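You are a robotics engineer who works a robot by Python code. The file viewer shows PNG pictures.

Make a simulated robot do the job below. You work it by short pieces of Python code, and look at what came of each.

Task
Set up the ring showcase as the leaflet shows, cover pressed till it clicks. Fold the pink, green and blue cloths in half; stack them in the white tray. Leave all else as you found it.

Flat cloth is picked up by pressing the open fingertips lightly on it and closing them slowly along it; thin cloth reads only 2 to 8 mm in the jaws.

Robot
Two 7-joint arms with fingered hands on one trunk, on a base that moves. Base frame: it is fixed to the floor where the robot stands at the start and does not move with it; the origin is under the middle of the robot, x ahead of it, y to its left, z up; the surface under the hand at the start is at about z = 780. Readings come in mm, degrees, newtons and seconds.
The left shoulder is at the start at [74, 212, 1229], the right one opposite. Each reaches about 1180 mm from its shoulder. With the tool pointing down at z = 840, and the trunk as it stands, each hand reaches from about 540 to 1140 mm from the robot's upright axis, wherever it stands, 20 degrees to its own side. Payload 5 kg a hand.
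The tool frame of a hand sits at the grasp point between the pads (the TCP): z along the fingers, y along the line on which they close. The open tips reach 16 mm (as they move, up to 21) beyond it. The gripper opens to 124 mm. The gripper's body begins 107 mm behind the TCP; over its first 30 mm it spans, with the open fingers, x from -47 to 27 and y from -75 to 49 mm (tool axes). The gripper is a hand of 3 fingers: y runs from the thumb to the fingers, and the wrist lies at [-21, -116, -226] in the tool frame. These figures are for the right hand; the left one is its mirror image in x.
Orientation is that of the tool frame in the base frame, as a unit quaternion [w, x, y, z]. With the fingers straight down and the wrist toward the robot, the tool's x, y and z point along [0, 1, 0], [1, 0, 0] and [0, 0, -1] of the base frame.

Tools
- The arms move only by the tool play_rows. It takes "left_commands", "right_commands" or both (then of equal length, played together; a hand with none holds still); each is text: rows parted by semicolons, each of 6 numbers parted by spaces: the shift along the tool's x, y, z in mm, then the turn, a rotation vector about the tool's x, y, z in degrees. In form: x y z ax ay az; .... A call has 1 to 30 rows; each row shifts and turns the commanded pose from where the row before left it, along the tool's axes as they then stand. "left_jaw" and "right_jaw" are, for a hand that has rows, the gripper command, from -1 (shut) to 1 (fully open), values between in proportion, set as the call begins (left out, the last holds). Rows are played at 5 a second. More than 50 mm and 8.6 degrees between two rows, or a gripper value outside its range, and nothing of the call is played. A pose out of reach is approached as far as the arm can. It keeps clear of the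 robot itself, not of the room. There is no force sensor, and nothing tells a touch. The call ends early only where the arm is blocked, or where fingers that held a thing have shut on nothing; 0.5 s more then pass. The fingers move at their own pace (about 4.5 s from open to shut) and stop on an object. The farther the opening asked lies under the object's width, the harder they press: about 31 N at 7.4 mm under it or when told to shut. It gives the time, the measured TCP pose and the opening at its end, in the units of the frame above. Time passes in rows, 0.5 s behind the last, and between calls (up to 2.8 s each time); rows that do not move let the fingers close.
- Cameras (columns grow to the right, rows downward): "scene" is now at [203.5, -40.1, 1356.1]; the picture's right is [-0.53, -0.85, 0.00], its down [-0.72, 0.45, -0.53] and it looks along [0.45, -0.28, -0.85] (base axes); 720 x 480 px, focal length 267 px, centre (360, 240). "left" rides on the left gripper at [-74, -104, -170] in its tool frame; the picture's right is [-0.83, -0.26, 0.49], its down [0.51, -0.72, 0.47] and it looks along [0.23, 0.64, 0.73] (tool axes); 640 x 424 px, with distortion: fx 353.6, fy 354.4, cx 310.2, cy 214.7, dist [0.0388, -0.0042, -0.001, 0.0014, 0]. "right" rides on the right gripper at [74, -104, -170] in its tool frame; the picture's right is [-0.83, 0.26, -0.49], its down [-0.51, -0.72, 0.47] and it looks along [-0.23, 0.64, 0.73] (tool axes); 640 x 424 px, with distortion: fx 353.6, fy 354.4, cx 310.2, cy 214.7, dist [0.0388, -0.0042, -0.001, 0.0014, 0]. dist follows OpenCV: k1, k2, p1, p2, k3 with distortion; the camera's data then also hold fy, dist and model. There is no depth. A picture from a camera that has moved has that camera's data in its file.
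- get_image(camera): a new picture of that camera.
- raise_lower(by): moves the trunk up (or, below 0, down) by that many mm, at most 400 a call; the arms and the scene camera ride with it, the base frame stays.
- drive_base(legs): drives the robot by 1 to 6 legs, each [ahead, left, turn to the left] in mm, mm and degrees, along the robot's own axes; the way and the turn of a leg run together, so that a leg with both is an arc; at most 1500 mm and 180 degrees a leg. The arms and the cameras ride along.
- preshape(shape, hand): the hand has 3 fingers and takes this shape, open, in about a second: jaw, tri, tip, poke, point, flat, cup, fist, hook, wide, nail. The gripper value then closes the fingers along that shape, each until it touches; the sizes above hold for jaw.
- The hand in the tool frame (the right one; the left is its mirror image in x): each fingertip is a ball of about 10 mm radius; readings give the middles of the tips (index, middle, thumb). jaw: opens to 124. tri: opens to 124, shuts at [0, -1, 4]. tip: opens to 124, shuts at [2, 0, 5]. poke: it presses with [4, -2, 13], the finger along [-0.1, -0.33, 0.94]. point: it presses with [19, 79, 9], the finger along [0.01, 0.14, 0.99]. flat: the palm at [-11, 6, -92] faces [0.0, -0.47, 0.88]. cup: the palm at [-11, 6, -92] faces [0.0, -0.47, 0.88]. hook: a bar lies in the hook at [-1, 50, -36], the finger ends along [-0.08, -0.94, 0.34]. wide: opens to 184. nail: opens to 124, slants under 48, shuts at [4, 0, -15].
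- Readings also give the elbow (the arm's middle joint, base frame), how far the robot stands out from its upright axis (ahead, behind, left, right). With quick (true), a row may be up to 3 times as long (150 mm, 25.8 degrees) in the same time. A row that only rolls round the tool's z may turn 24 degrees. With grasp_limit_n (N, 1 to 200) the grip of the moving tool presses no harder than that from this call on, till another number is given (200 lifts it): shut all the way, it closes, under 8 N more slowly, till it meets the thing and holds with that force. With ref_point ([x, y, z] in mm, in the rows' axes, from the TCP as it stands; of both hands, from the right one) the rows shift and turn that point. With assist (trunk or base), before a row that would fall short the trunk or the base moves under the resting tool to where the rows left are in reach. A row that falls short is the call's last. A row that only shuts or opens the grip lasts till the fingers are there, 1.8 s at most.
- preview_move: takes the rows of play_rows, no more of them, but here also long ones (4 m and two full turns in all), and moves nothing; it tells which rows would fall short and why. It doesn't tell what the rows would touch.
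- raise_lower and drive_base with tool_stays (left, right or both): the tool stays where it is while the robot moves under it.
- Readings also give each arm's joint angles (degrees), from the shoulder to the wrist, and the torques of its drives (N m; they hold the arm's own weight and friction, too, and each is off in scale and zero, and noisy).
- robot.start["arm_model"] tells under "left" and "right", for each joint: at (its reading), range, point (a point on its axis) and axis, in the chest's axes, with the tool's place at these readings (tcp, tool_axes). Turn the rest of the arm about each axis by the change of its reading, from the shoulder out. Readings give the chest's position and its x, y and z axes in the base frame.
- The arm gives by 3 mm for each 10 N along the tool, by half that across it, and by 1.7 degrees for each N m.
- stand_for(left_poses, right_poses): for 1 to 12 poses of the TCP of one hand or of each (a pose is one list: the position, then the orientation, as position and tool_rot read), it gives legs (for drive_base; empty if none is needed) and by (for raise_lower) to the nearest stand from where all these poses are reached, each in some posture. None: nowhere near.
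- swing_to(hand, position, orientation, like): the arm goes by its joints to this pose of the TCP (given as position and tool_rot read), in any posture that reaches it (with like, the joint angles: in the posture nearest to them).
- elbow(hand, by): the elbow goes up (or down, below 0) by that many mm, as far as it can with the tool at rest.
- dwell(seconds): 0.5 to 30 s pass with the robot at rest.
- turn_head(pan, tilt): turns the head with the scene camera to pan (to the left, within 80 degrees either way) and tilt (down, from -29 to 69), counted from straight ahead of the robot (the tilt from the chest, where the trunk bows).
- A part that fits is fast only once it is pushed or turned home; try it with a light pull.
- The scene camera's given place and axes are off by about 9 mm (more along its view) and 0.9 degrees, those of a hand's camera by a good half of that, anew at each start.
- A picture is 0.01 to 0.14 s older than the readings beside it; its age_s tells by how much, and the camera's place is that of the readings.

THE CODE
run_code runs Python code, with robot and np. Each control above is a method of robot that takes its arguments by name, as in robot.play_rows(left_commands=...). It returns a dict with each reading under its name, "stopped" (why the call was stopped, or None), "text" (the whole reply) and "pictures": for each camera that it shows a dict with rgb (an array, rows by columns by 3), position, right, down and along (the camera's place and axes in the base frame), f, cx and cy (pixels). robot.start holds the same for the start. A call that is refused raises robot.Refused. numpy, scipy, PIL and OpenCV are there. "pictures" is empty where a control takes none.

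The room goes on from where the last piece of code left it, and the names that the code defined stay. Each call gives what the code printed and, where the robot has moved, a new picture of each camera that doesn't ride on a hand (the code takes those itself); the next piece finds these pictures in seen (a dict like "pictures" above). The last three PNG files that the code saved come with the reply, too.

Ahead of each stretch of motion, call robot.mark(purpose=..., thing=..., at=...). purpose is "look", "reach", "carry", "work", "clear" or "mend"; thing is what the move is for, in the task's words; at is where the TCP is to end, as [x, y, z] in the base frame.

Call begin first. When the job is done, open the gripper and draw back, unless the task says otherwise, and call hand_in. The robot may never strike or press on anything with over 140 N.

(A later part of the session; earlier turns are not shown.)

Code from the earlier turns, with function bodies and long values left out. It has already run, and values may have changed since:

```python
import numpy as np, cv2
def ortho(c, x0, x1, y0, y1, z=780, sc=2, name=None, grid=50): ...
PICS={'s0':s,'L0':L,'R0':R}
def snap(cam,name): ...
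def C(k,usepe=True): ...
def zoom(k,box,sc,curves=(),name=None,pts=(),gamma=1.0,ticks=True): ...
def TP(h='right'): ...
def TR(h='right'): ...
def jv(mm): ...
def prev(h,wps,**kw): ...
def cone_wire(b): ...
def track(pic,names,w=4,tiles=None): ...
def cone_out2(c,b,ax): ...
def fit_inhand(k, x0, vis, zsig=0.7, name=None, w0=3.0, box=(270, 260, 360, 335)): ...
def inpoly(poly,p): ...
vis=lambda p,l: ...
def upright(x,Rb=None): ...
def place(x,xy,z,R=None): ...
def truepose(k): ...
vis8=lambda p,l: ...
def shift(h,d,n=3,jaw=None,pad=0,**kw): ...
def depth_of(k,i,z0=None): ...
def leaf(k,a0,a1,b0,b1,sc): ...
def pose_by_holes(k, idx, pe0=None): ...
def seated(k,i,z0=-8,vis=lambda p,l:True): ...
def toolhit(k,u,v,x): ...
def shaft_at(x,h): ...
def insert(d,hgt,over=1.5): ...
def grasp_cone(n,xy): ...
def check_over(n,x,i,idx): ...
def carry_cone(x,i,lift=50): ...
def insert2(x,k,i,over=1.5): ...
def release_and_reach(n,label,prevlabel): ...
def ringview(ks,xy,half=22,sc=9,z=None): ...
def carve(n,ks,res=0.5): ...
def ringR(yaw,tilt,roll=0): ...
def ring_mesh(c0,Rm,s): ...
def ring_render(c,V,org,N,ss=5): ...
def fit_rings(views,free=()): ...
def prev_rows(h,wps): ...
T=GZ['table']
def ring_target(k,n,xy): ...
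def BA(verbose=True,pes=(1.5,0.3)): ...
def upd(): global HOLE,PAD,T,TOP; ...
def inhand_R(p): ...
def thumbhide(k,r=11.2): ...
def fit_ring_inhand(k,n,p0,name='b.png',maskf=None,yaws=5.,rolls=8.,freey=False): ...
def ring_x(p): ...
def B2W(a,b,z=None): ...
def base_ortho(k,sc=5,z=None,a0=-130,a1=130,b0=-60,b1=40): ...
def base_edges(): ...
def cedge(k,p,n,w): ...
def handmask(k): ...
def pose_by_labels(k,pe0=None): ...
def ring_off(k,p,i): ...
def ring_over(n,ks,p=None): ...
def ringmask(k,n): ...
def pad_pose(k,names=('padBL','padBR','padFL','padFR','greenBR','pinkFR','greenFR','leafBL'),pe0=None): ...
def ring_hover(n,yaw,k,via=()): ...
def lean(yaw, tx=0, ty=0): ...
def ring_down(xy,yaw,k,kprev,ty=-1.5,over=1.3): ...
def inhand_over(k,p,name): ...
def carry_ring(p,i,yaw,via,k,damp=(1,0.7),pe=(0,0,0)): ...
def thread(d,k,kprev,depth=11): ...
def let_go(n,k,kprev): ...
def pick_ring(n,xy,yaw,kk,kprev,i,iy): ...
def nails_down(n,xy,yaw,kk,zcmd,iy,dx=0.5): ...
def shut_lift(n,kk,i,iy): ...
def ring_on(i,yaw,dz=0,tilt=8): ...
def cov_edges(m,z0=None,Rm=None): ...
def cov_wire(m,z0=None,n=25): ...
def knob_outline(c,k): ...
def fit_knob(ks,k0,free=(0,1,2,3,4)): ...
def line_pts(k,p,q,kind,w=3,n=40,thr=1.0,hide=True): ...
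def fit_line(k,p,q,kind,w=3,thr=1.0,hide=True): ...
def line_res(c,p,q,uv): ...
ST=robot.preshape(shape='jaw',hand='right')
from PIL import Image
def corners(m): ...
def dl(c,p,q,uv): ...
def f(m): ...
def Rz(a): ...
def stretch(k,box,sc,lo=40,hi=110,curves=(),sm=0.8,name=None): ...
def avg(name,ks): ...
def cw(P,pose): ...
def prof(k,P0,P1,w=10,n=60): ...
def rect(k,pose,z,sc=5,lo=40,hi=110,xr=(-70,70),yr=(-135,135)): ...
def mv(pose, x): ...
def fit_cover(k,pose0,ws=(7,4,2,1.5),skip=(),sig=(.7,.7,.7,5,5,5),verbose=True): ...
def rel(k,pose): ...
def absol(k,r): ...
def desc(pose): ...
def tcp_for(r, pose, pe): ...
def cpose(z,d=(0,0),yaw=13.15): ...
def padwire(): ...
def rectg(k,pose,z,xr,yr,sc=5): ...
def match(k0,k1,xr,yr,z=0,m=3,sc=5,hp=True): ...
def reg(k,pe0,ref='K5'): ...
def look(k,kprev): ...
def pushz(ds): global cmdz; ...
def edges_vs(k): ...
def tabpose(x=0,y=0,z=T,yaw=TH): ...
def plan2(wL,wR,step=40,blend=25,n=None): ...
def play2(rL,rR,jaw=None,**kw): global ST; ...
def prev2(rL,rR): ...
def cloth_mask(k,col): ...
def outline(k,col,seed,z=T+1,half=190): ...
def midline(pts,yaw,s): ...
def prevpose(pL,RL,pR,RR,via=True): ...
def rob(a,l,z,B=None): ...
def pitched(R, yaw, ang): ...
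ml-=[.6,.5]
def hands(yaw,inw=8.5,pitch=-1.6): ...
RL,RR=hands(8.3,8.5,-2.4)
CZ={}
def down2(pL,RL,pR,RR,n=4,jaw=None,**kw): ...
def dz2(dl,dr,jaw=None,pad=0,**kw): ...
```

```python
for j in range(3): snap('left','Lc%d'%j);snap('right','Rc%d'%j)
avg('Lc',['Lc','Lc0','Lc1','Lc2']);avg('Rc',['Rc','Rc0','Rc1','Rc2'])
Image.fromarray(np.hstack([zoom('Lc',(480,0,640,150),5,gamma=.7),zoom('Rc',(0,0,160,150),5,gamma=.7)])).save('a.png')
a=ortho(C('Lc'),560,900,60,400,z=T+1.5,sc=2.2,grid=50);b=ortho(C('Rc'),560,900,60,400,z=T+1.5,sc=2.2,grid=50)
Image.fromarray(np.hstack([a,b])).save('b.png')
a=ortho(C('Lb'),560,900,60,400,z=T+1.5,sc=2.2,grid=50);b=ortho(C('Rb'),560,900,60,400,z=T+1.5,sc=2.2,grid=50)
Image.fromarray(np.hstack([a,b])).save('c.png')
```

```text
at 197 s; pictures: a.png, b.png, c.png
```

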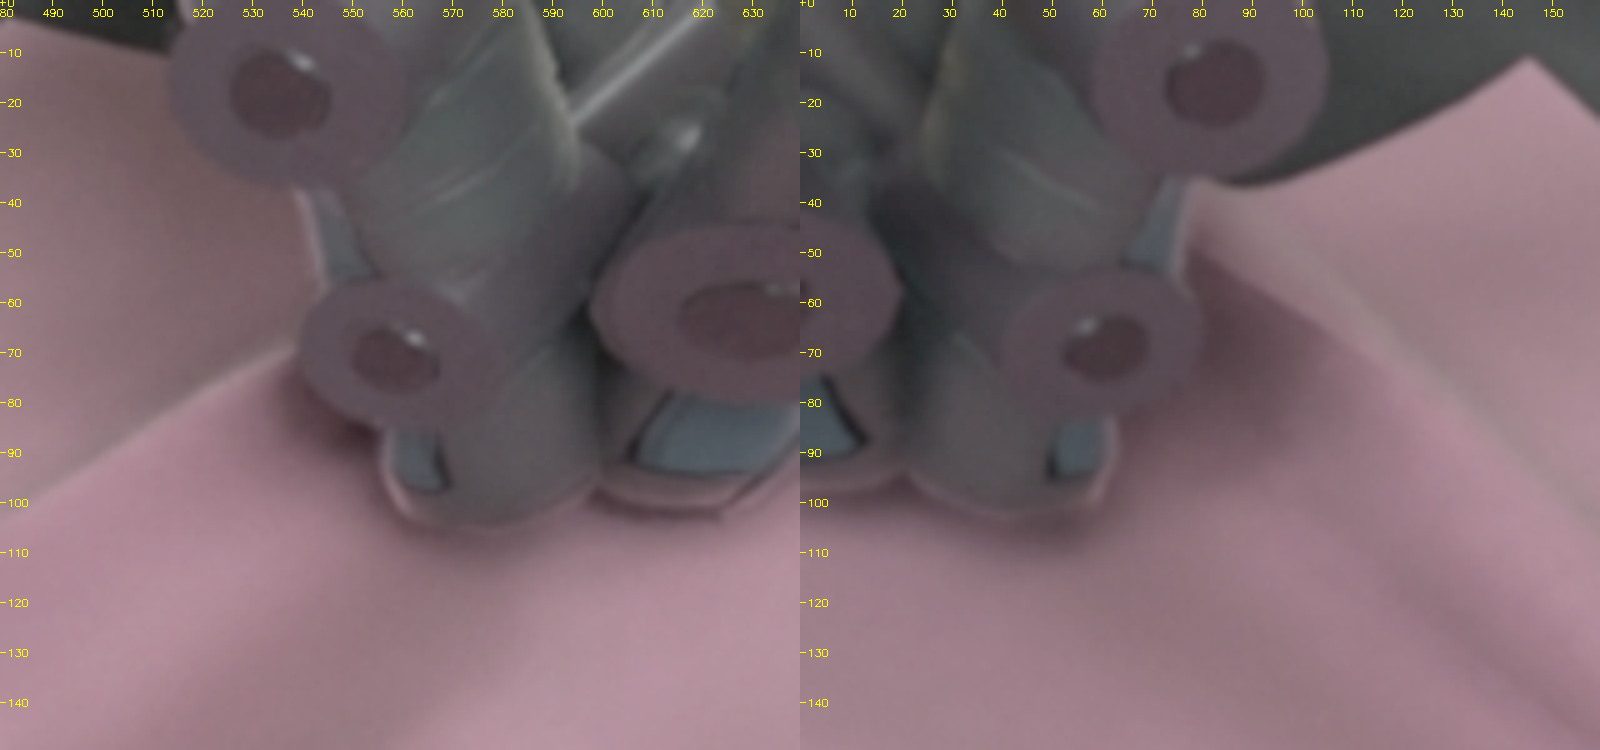

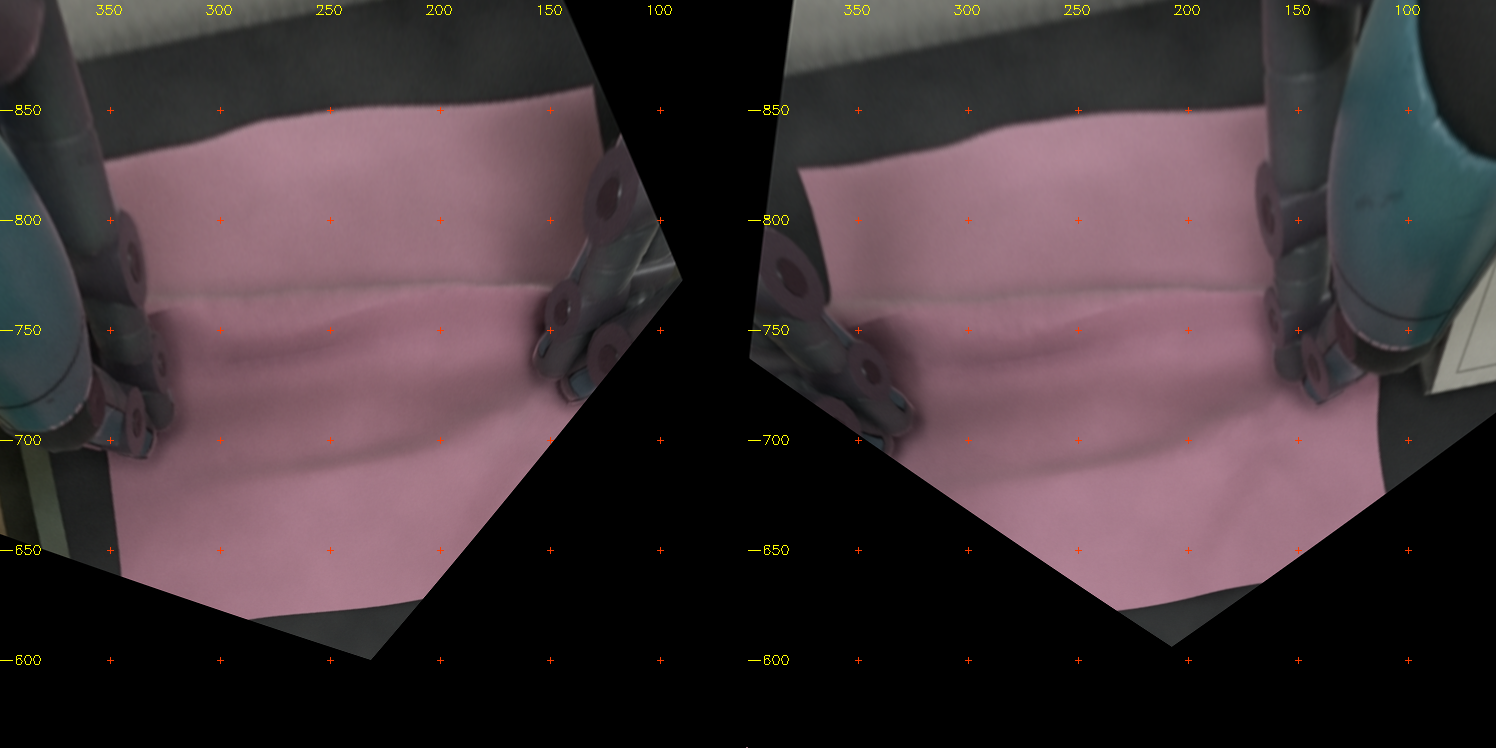

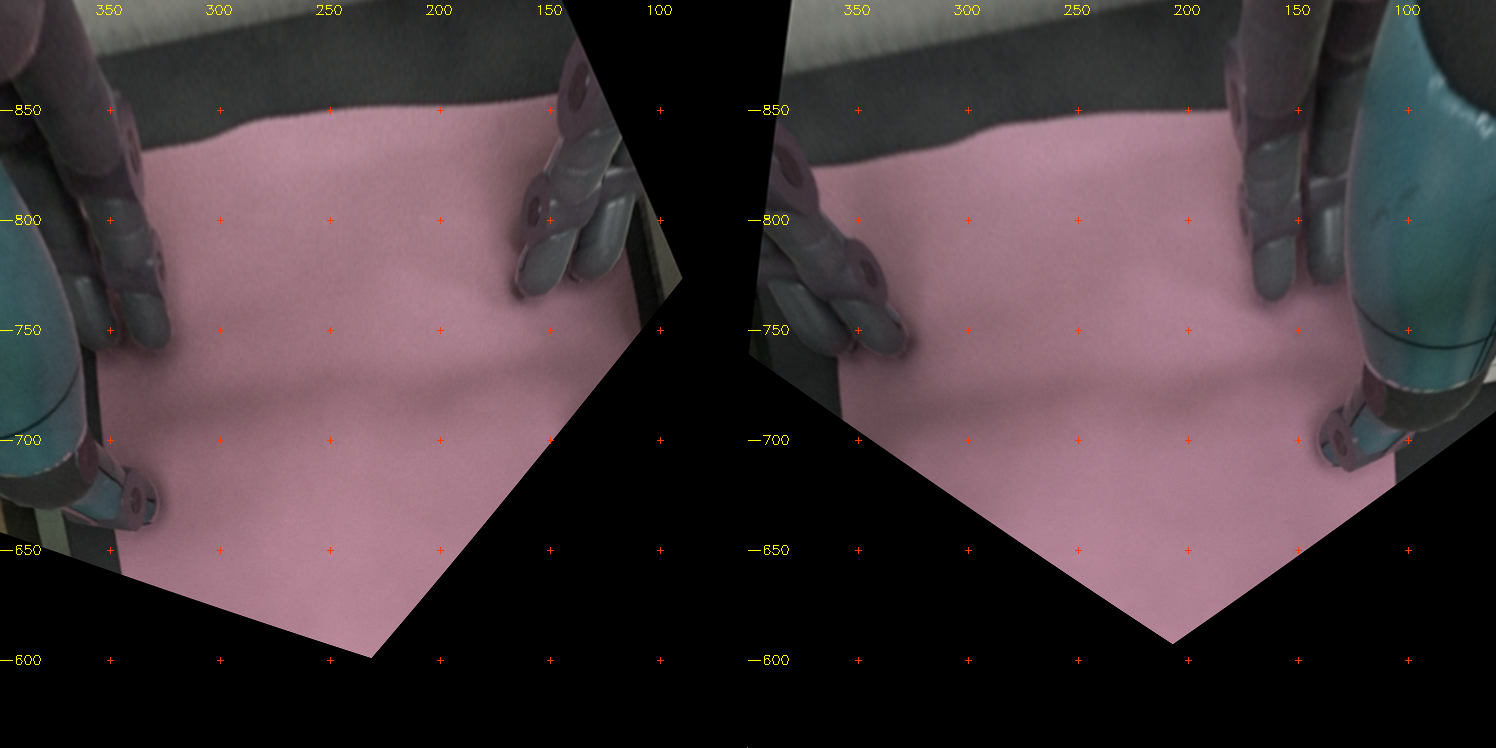

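```python
robot.mark(purpose='mend',thing='pink cloth: pinch missed, reopen and level the fingertips',at=np.r_[ml[1],793].tolist())
def rot_rows(h,yaw,ang,dz,n):
    R_=TR(h);ax=np.array([-np.sin(np.radians(yaw)),np.cos(np.radians(yaw)),0]);return [np.r_[R_.T@np.array([0,0,dz/n]),R_.T@ax*ang/n]]*n
z6=[np.zeros(6)]
rL=z6*3+rot_rows('left',0,2.5,-1.5,2);rR=z6*3+rot_rows('right',17,2.5,-1.4,2)
play2(rL,rR,jaw=54);CZ['left']-=1.5;CZ['right']-=1.4;print('lag',{h:round(TP(h)[2]-CZ[h],1) for h in CZ})
def both(tag,box=(560,900,60,400),name='b.png',z=T+1.5):
    snap('left','L'+tag);snap('right','R'+tag)
    Image.fromarray(np.hstack([ortho(C(h+tag),*box,z=z,sc=2.2,grid=50) for h in 'LR'])).save(name)
both('d')
Image.fromarray(np.hstack([zoom('Ld',(440,0,640,150),4,gamma=.7),zoom('Rd',(0,0,200,150),4,gamma=.7)])).save('a.png')
```

```text
left t 199.7 p [706.1 335.  794.8] yaw -0.2 z-axis [0.004, 0.001, -1.0] gap 57.7 [[-8.1, 36.0, 4.4], [16.3, 35.7, 4.8], [-0.4, -45.0, 2.8]] q [80.5, 30.6, -49.2, 73.5, 42.1, -61.6, 19.6] tau [39.17, 6.23, 17.81, 4.82, -0.18, 1.24, 0.66] stopped None
right t 199.7 p [735.1 142.5 792.5] yaw 17.1 z-axis [0.007, -0.0, -1.0] gap 59.9 [[9.2, 36.4, 6.1], [-14.3, 37.0, 5.6], [-0.7, -46.0, 2.9]] q [110.6, 19.7, -104.7, 71.7, 52.7, -50.2, 65.9] tau [43.85, -0.41, 15.77, 0.6, -0.36, 0.28, 0.31] stopped None
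lag {'left': np.float64(2.4), 'right': np.float64(2.8)}
at 200 s; pictures: scene, b.png, a.png
```

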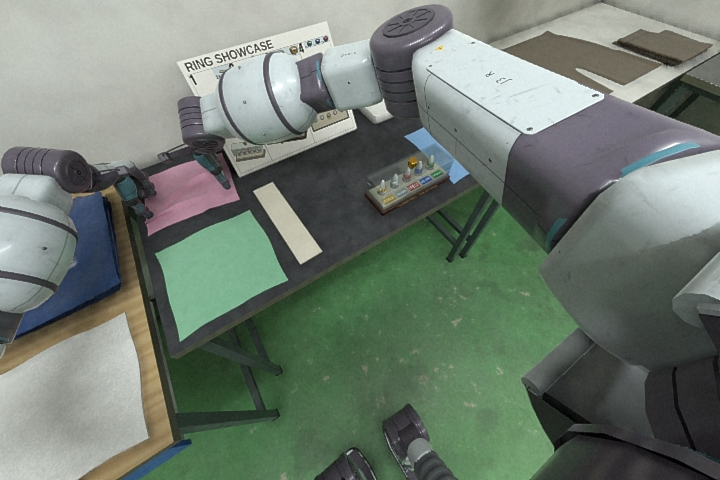

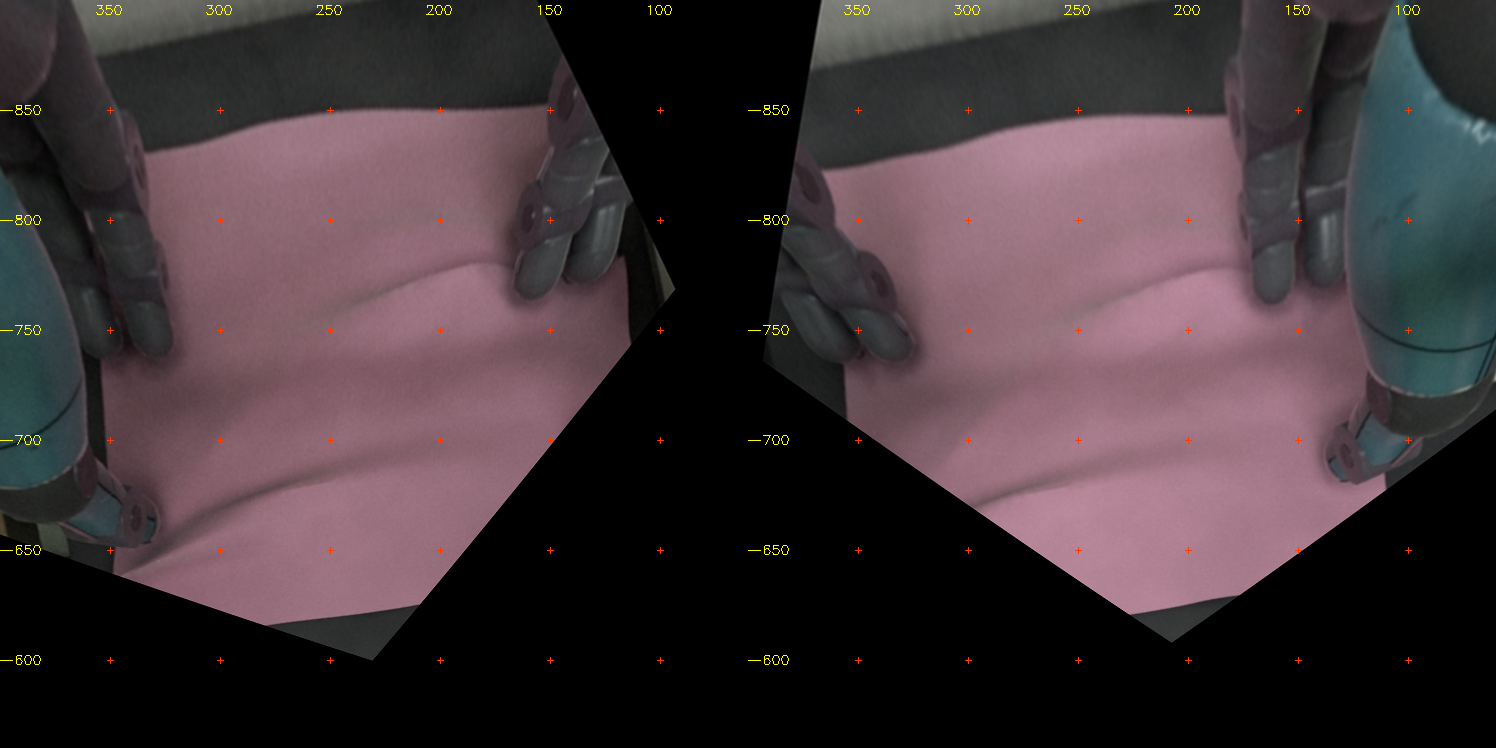

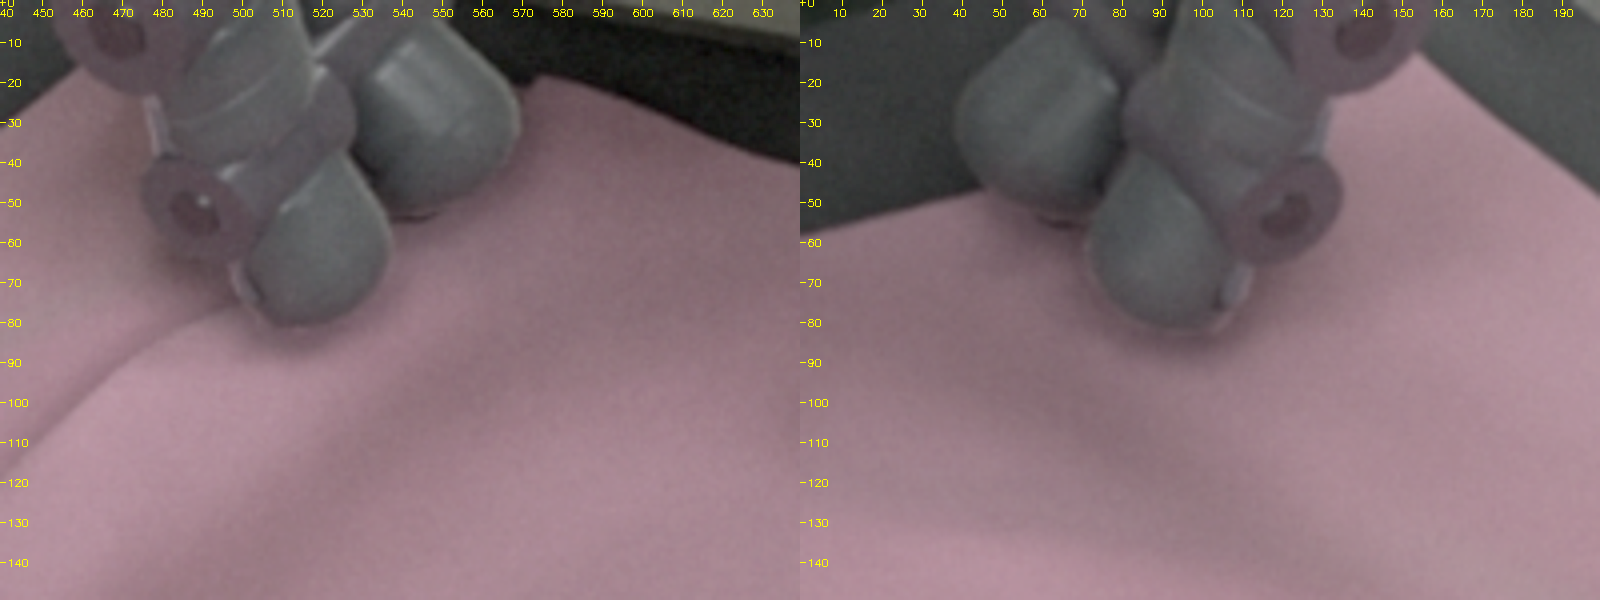

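```python
robot.mark(purpose='work',thing='fold the pink cloth in half (pinch its middle line and lift)',at=np.r_[ml[1],925].tolist())
dz2([],[],jaw=28,pad=2)
both('e')
Image.fromarray(np.hstack([PICS['Le']['rgb'],PICS['Re']['rgb']])).save('a.png')
```

```text
left t 205.2 p [705.9 334.9 795.2] yaw -0.1 z-axis [0.0, 0.003, -1.0] gap 54.0 [[-8.1, 36.0, 4.4], [15.5, 37.1, 5.4], [0.2, -37.4, 3.7]] q [80.6, 30.6, -49.3, 73.4, 42.2, -61.9, 19.5] tau [38.72, 5.97, 17.72, 5.54, -0.27, 1.4, 0.74] stopped None
right t 205.2 p [734.9 142.2 792.6] yaw 17.1 z-axis [0.007, 0.002, -1.0] gap 53.8 [[8.6, 36.0, 5.5], [-16.0, 36.1, 5.8], [0.0, -38.0, 3.7]] q [110.5, 19.7, -104.6, 71.7, 52.7, -50.2, 65.8] tau [43.69, -0.96, 14.89, 0.23, -0.36, 0.14, 0.3] stopped None
lag {'left': np.float64(2.8), 'right': np.float64(2.9)}
at 205 s; pictures: scene, b.png, a.png
```

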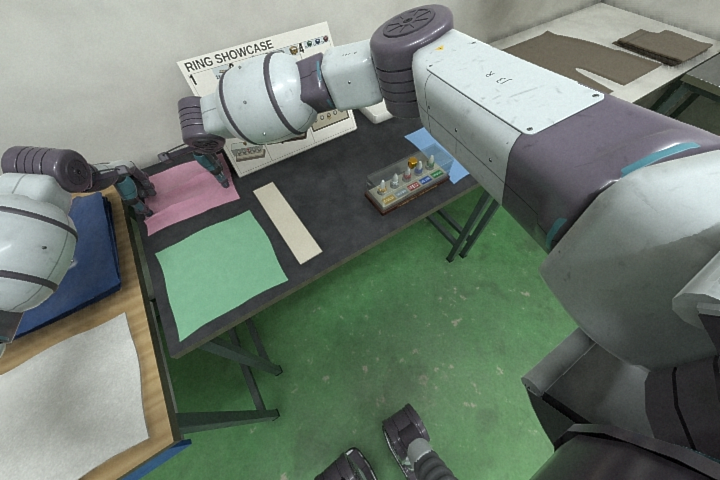

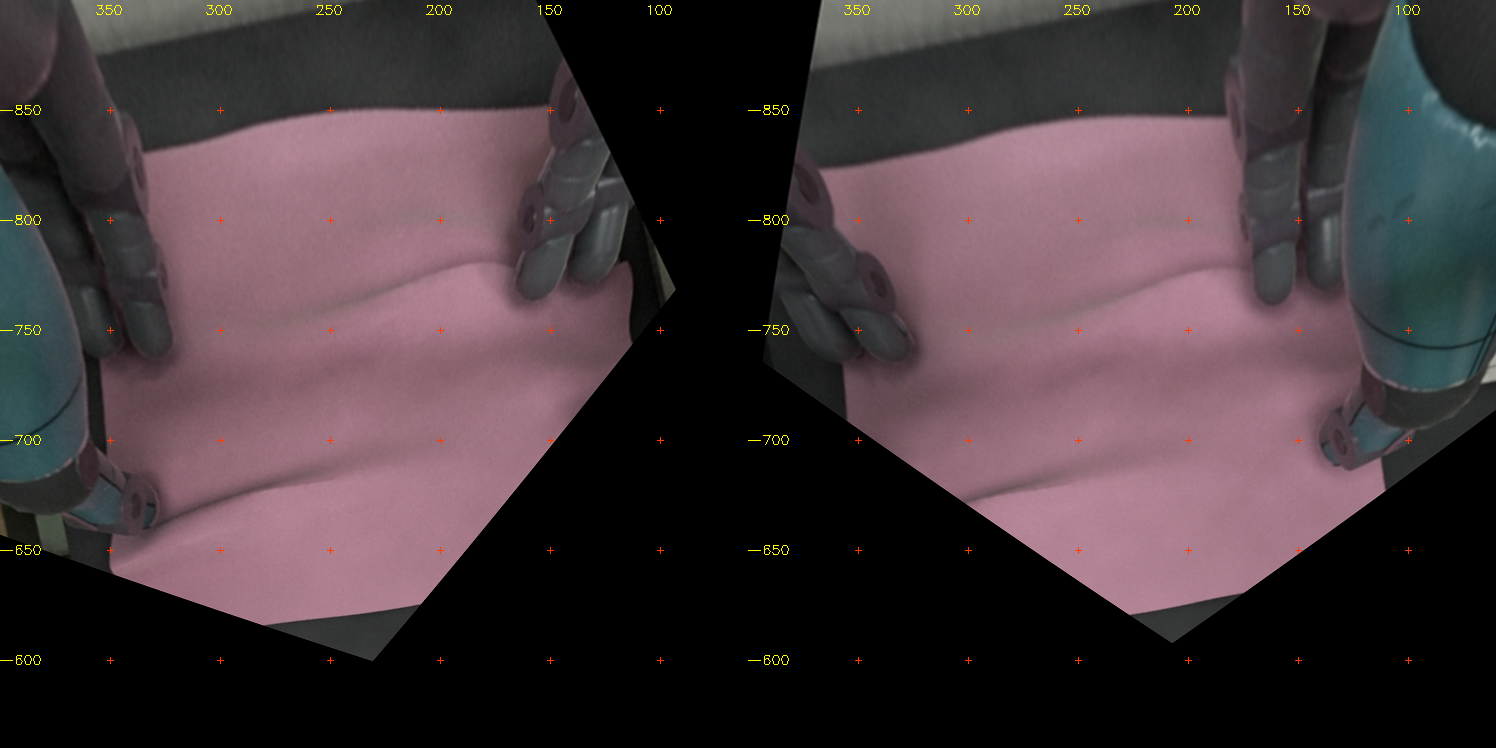

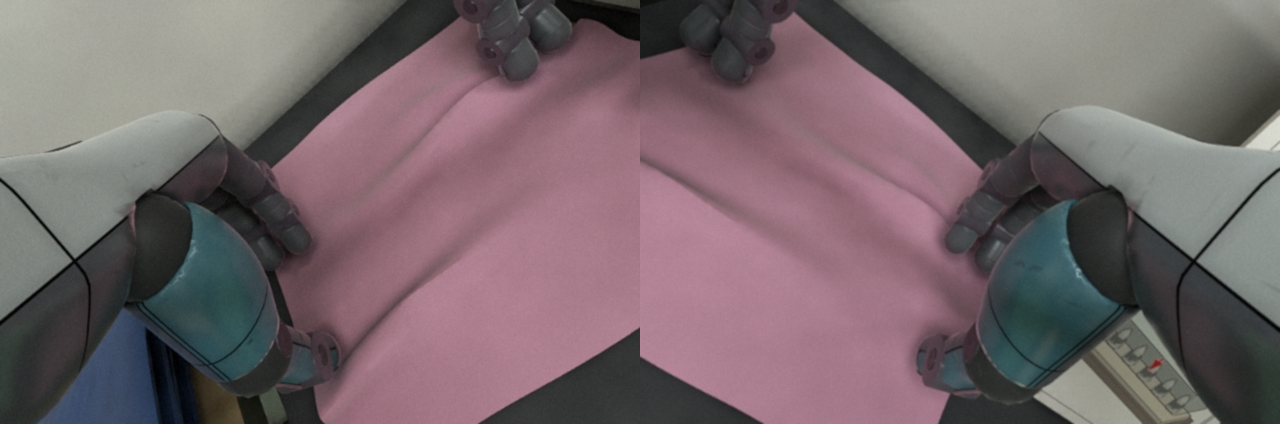

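```python
print(ST['text'])
r=robot.get_image(camera='left');print({k:v for k,v in r.items() if k not in('pictures','text')});print(r['text'])
both('f')
Image.fromarray(np.hstack([PICS['Lf']['rgb'],PICS['Rf']['rgb']])).save('a.png')
```

```text
time: 205.2
left_position: [705.9, 334.9, 795.2]
left_tool_rot: [-0.001, 0.708, 0.707, 0.001]
left_finger_gap: 54.0
left_shape: jaw
left_fingertips: [[-8.1, 36.0, 4.4], [15.5, 37.1, 5.4], [0.2, -37.4, 3.7]]
left_joint angles: [80.6, 30.6, -49.3, 73.4, 42.2, -61.9, 19.5]
left_joint torques: [38.72, 5.97, 17.72, 5.54, -0.27, 1.4, 0.74]
left_elbow: [161.0, 460.0, 986.9]
right_position: [734.9, 142.2, 792.6]
right_tool_rot: [0.002, 0.594, 0.804, 0.003]
right_finger_gap: 53.8
right_shape: jaw
right_fingertips: [[8.6, 36.0, 5.5], [-16.0, 36.1, 5.8], [0.0, -38.0, 3.7]]
right_joint angles: [110.5, 19.7, -104.6, 71.7, 52.7, -50.2, 65.8]
right_joint torques: [43.69, -0.96, 14.89, 0.23, -0.36, 0.14, 0.3]
right_elbow: [418.8, -275.0, 1158.0]
left joints allow a turn about the tool's z of: [80.0, -90.0]
right joints allow a turn about the tool's z of: [90.0, -90.0]
trunk travel left (down, up): [-423.0, 141.0]
robot x, y, heading: [-167.9, -51.4, 11.6]
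stands out: [1020.0, 260.0, 530.0, 430.0]
chest position: [-115.3, -37.7, 1237.1]
chest axes: [[0.8645, 0.1774, -0.4703], [-0.2009, 0.9796, 0.0001], [0.4607, 0.0944, 0.8825]]
head pan, tilt: [-32.0, 58.0]
{'stopped': None, 'taken': ''}
taken
at 205 s; pictures: b.png, a.png
```

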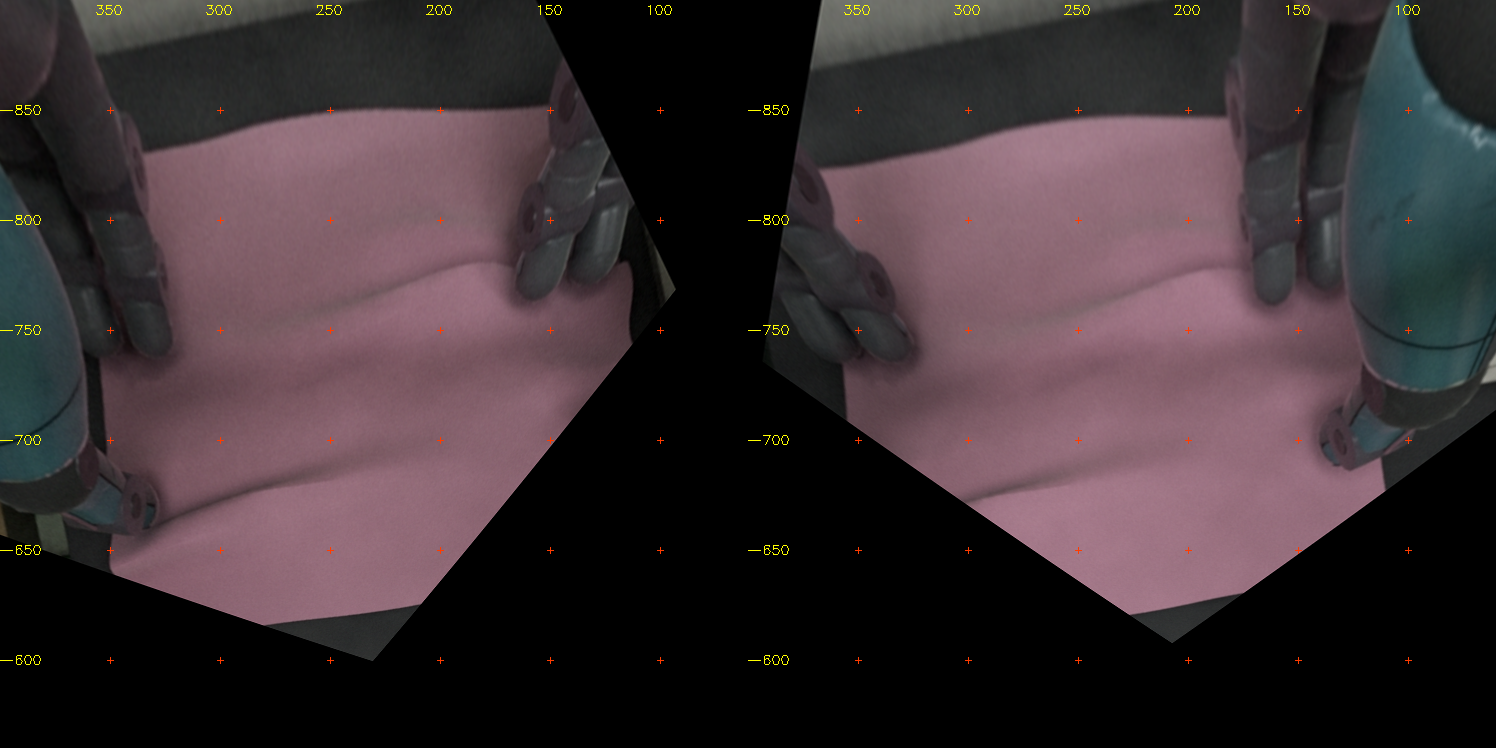

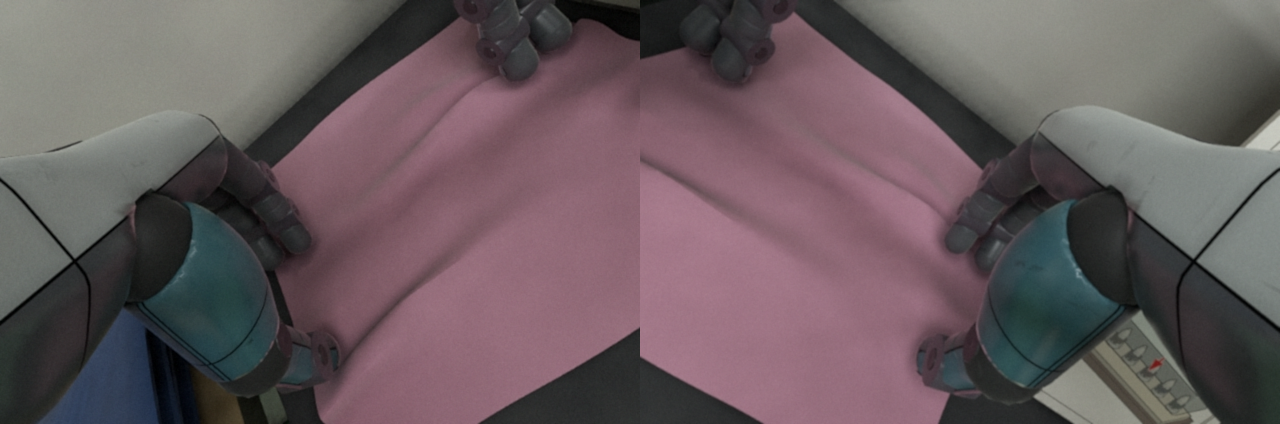

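```python
dz2([],[],jaw=0,pad=1)
both('g')
Image.fromarray(np.hstack([PICS['Lg']['rgb'],PICS['Rg']['rgb']])).save('a.png')
```

```text
left t 210.4 p [705.4 335.1 795.2] yaw -0.0 z-axis [0.004, 0.001, -1.0] gap 52.9 [[-8.6, 35.7, 6.0], [15.5, 37.1, 5.4], [0.2, -37.4, 3.7]] q [80.5, 30.7, -49.2, 73.6, 42.1, -61.7, 19.6] tau [38.83, 5.62, 16.89, 4.12, -0.07, 1.4, 0.71] stopped None
right t 210.4 p [735.  142.4 792.5] yaw 17.0 z-axis [0.008, 0.004, -1.0] gap 54.0 [[8.8, 37.1, 5.1], [-15.1, 37.6, 4.9], [0.0, -38.0, 3.7]] q [110.5, 19.7, -104.6, 71.7, 52.6, -50.2, 66.0] tau [43.2, -0.38, 15.52, 0.38, -0.39, 0.2, 0.15] stopped None
lag {'left': np.float64(2.8), 'right': np.float64(2.8)}
at 210 s; pictures: scene, b.png, a.png
```

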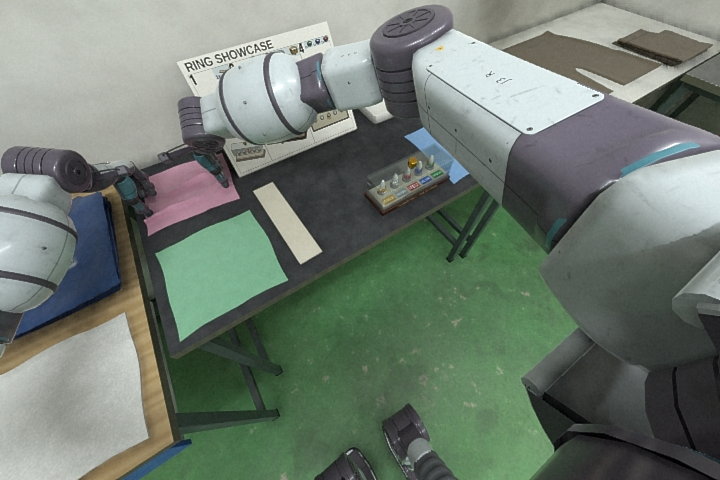

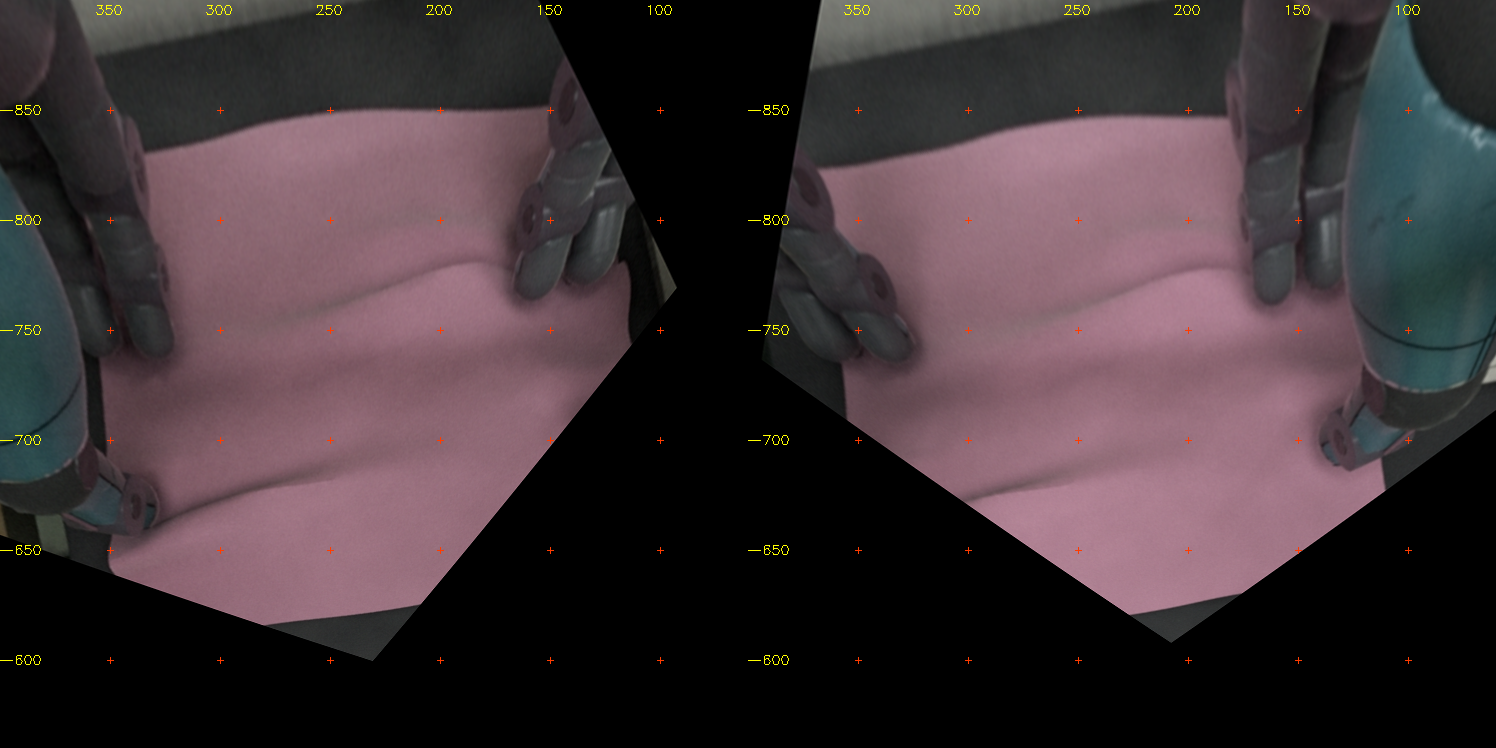

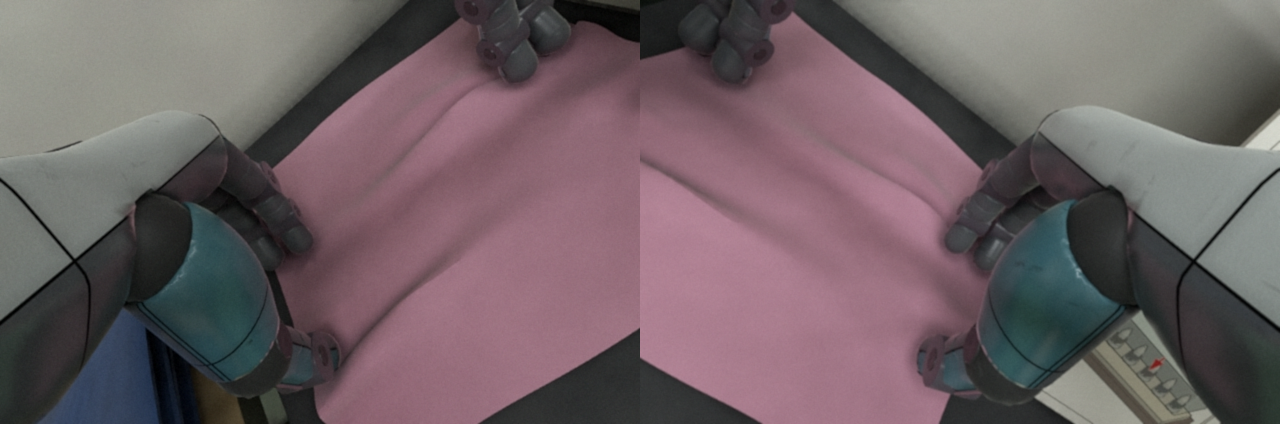

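```python
dz2([],[],jaw=0,pad=1,grasp_limit_n=200)
both('h')
Image.fromarray(np.hstack([PICS['Lh']['rgb'],PICS['Rh']['rgb']])).save('a.png')
```

```text
left t 211.1 p [705.4 334.9 794.7] yaw -0.1 z-axis [0.0, 0.003, -1.0] gap 54.9 [[-8.8, 36.4, 5.0], [15.5, 37.1, 5.4], [0.2, -37.4, 3.7]] q [80.6, 30.6, -49.3, 73.5, 42.2, -61.8, 19.5] tau [40.4, 4.32, 18.18, 4.45, -0.02, 1.4, 0.59] stopped None
right t 211.1 p [734.9 142.3 792.9] yaw 17.0 z-axis [0.002, 0.003, -1.0] gap 52.1 [[8.8, 37.1, 5.1], [-16.2, 36.9, 5.2], [0.0, -38.0, 3.7]] q [110.6, 19.6, -104.6, 71.5, 53.1, -50.3, 65.6] tau [43.02, -0.59, 14.49, 0.64, -0.41, 0.0, 0.28] stopped None
lag {'left': np.float64(2.3), 'right': np.float64(3.2)}
at 211 s; pictures: scene, b.png, a.png
```

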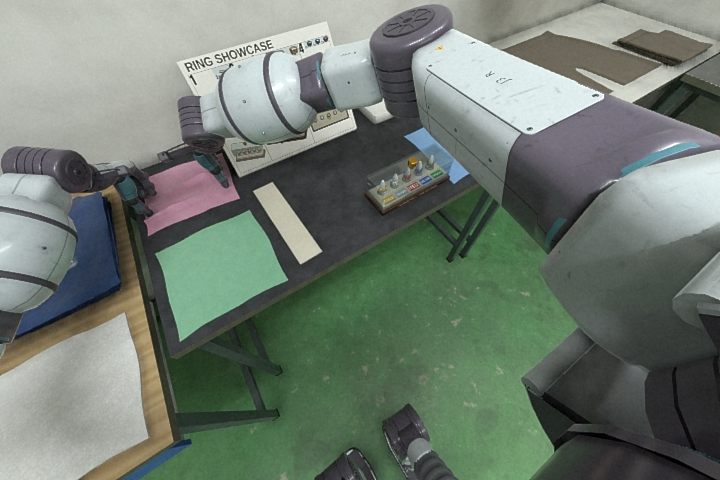

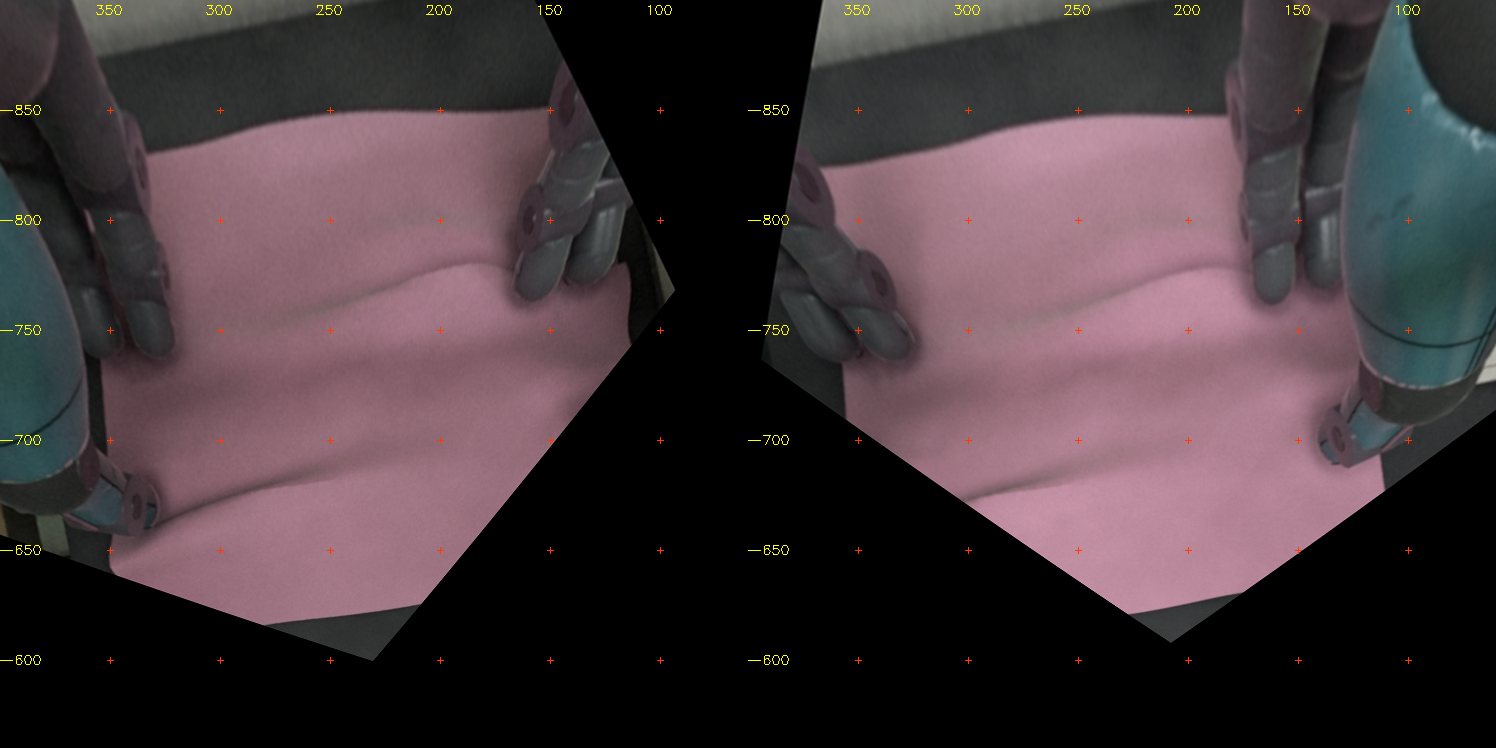

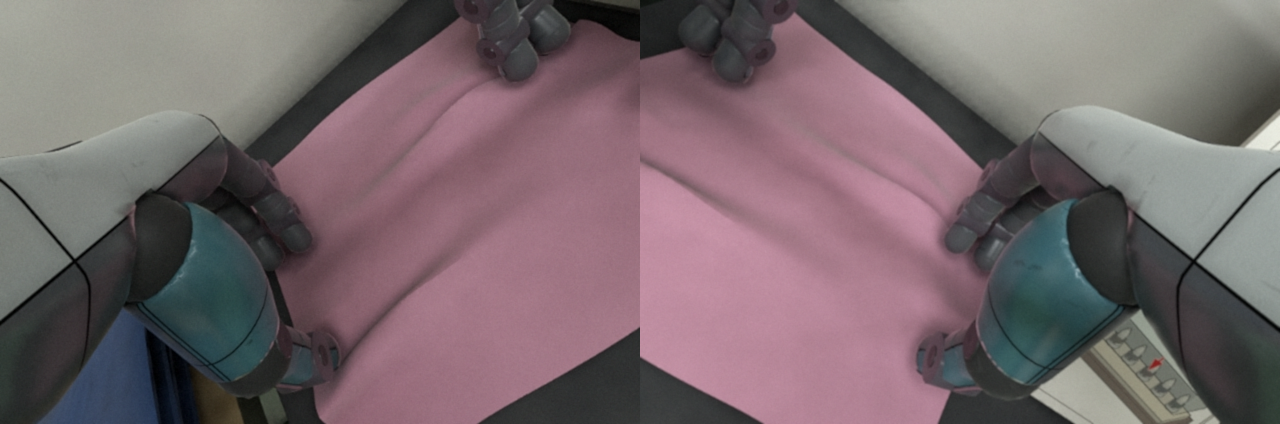

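```python
for i in range(3):
    dl=.8 if ST['left_finger_gap']>48 else 0;dr=.8 if ST['right_finger_gap']>48 else 0
    if dl==0 and dr==0: break
    dz2([dl],[dr],jaw=0,pad=0)
both('i')
Image.fromarray(np.hstack([PICS['Li']['rgb'],PICS['Ri']['rgb']])).save('a.png')
```

```text
left t 211.8 p [705.4 334.9 794.7] yaw -0.1 z-axis [0.0, 0.003, -1.0] gap 54.3 [[-8.8, 36.4, 5.0], [15.5, 37.1, 5.4], [0.2, -37.4, 3.7]] q [80.6, 30.6, -49.3, 73.4, 42.2, -61.9, 19.5] tau [38.76, 6.45, 18.04, 3.1, -0.12, 1.55, 0.67] stopped None
right t 211.8 p [734.5 142.3 792.5] yaw 17.1 z-axis [0.008, 0.001, -1.0] gap 54.9 [[8.8, 37.1, 5.1], [-16.2, 36.9, 5.2], [-0.3, -39.7, 3.8]] q [110.5, 19.8, -104.6, 71.9, 52.5, -50.2, 66.0] tau [44.51, -0.35, 16.57, 0.18, -0.67, 0.21, 0.26] stopped None
lag {'left': np.float64(1.5), 'right': np.float64(2.0)}
left t 212.5 p [705.8 335.1 794.9] yaw -0.1 z-axis [0.001, 0.001, -1.0] gap 53.5 [[-8.9, 36.4, 5.2], [15.5, 37.1, 5.4], [0.2, -37.4, 3.7]] q [80.5, 30.6, -49.2, 73.5, 42.2, -61.8, 19.5] tau [41.02, 5.88, 18.4, 4.48, -0.1, 1.76, 0.66] stopped None
right t 212.5 p [734.5 142.3 792.5] yaw 17.1 z-axis [0.007, 0.002, -1.0] gap 54.9 [[9.4, 35.6, 5.2], [-16.2, 36.9, 5.2], [-0.1, -37.9, 2.4]] q [110.5, 19.8, -104.6, 71.9, 52.6, -50.3, 66.0] tau [46.05, -0.69, 17.18, -0.02, -0.62, 0.15, 0.23] stopped None
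lag {'left': np.float64(0.9), 'right': np.float64(1.2)}
left t 213.1 p [705.7 335.  795.1] yaw 0.0 z-axis [0.0, 0.003, -1.0] gap 54.3 [[-8.9, 36.4, 5.2], [15.5, 37.1, 5.4], [0.2, -37.4, 3.7]] q [80.6, 30.6, -49.2, 73.6, 42.1, -61.9, 19.6] tau [41.89, 5.05, 19.19, 5.19, -0.2, 1.96, 0.72] stopped None
right t 213.1 p [734.8 142.1 792.7] yaw 17.1 z-axis [0.006, 0.001, -1.0] gap 54.3 [[9.4, 35.6, 5.2], [-16.2, 36.9, 5.2], [-0.1, -37.9, 2.4]] q [110.6, 19.8, -104.6, 71.9, 52.7, -50.4, 65.8] tau [46.79, -0.05, 18.14, 0.24, -0.69, 0.32, 0.26] stopped None
lag {'left': np.float64(0.3), 'right': np.float64(0.6)}
at 213 s; pictures: scene, b.png, a.png
```

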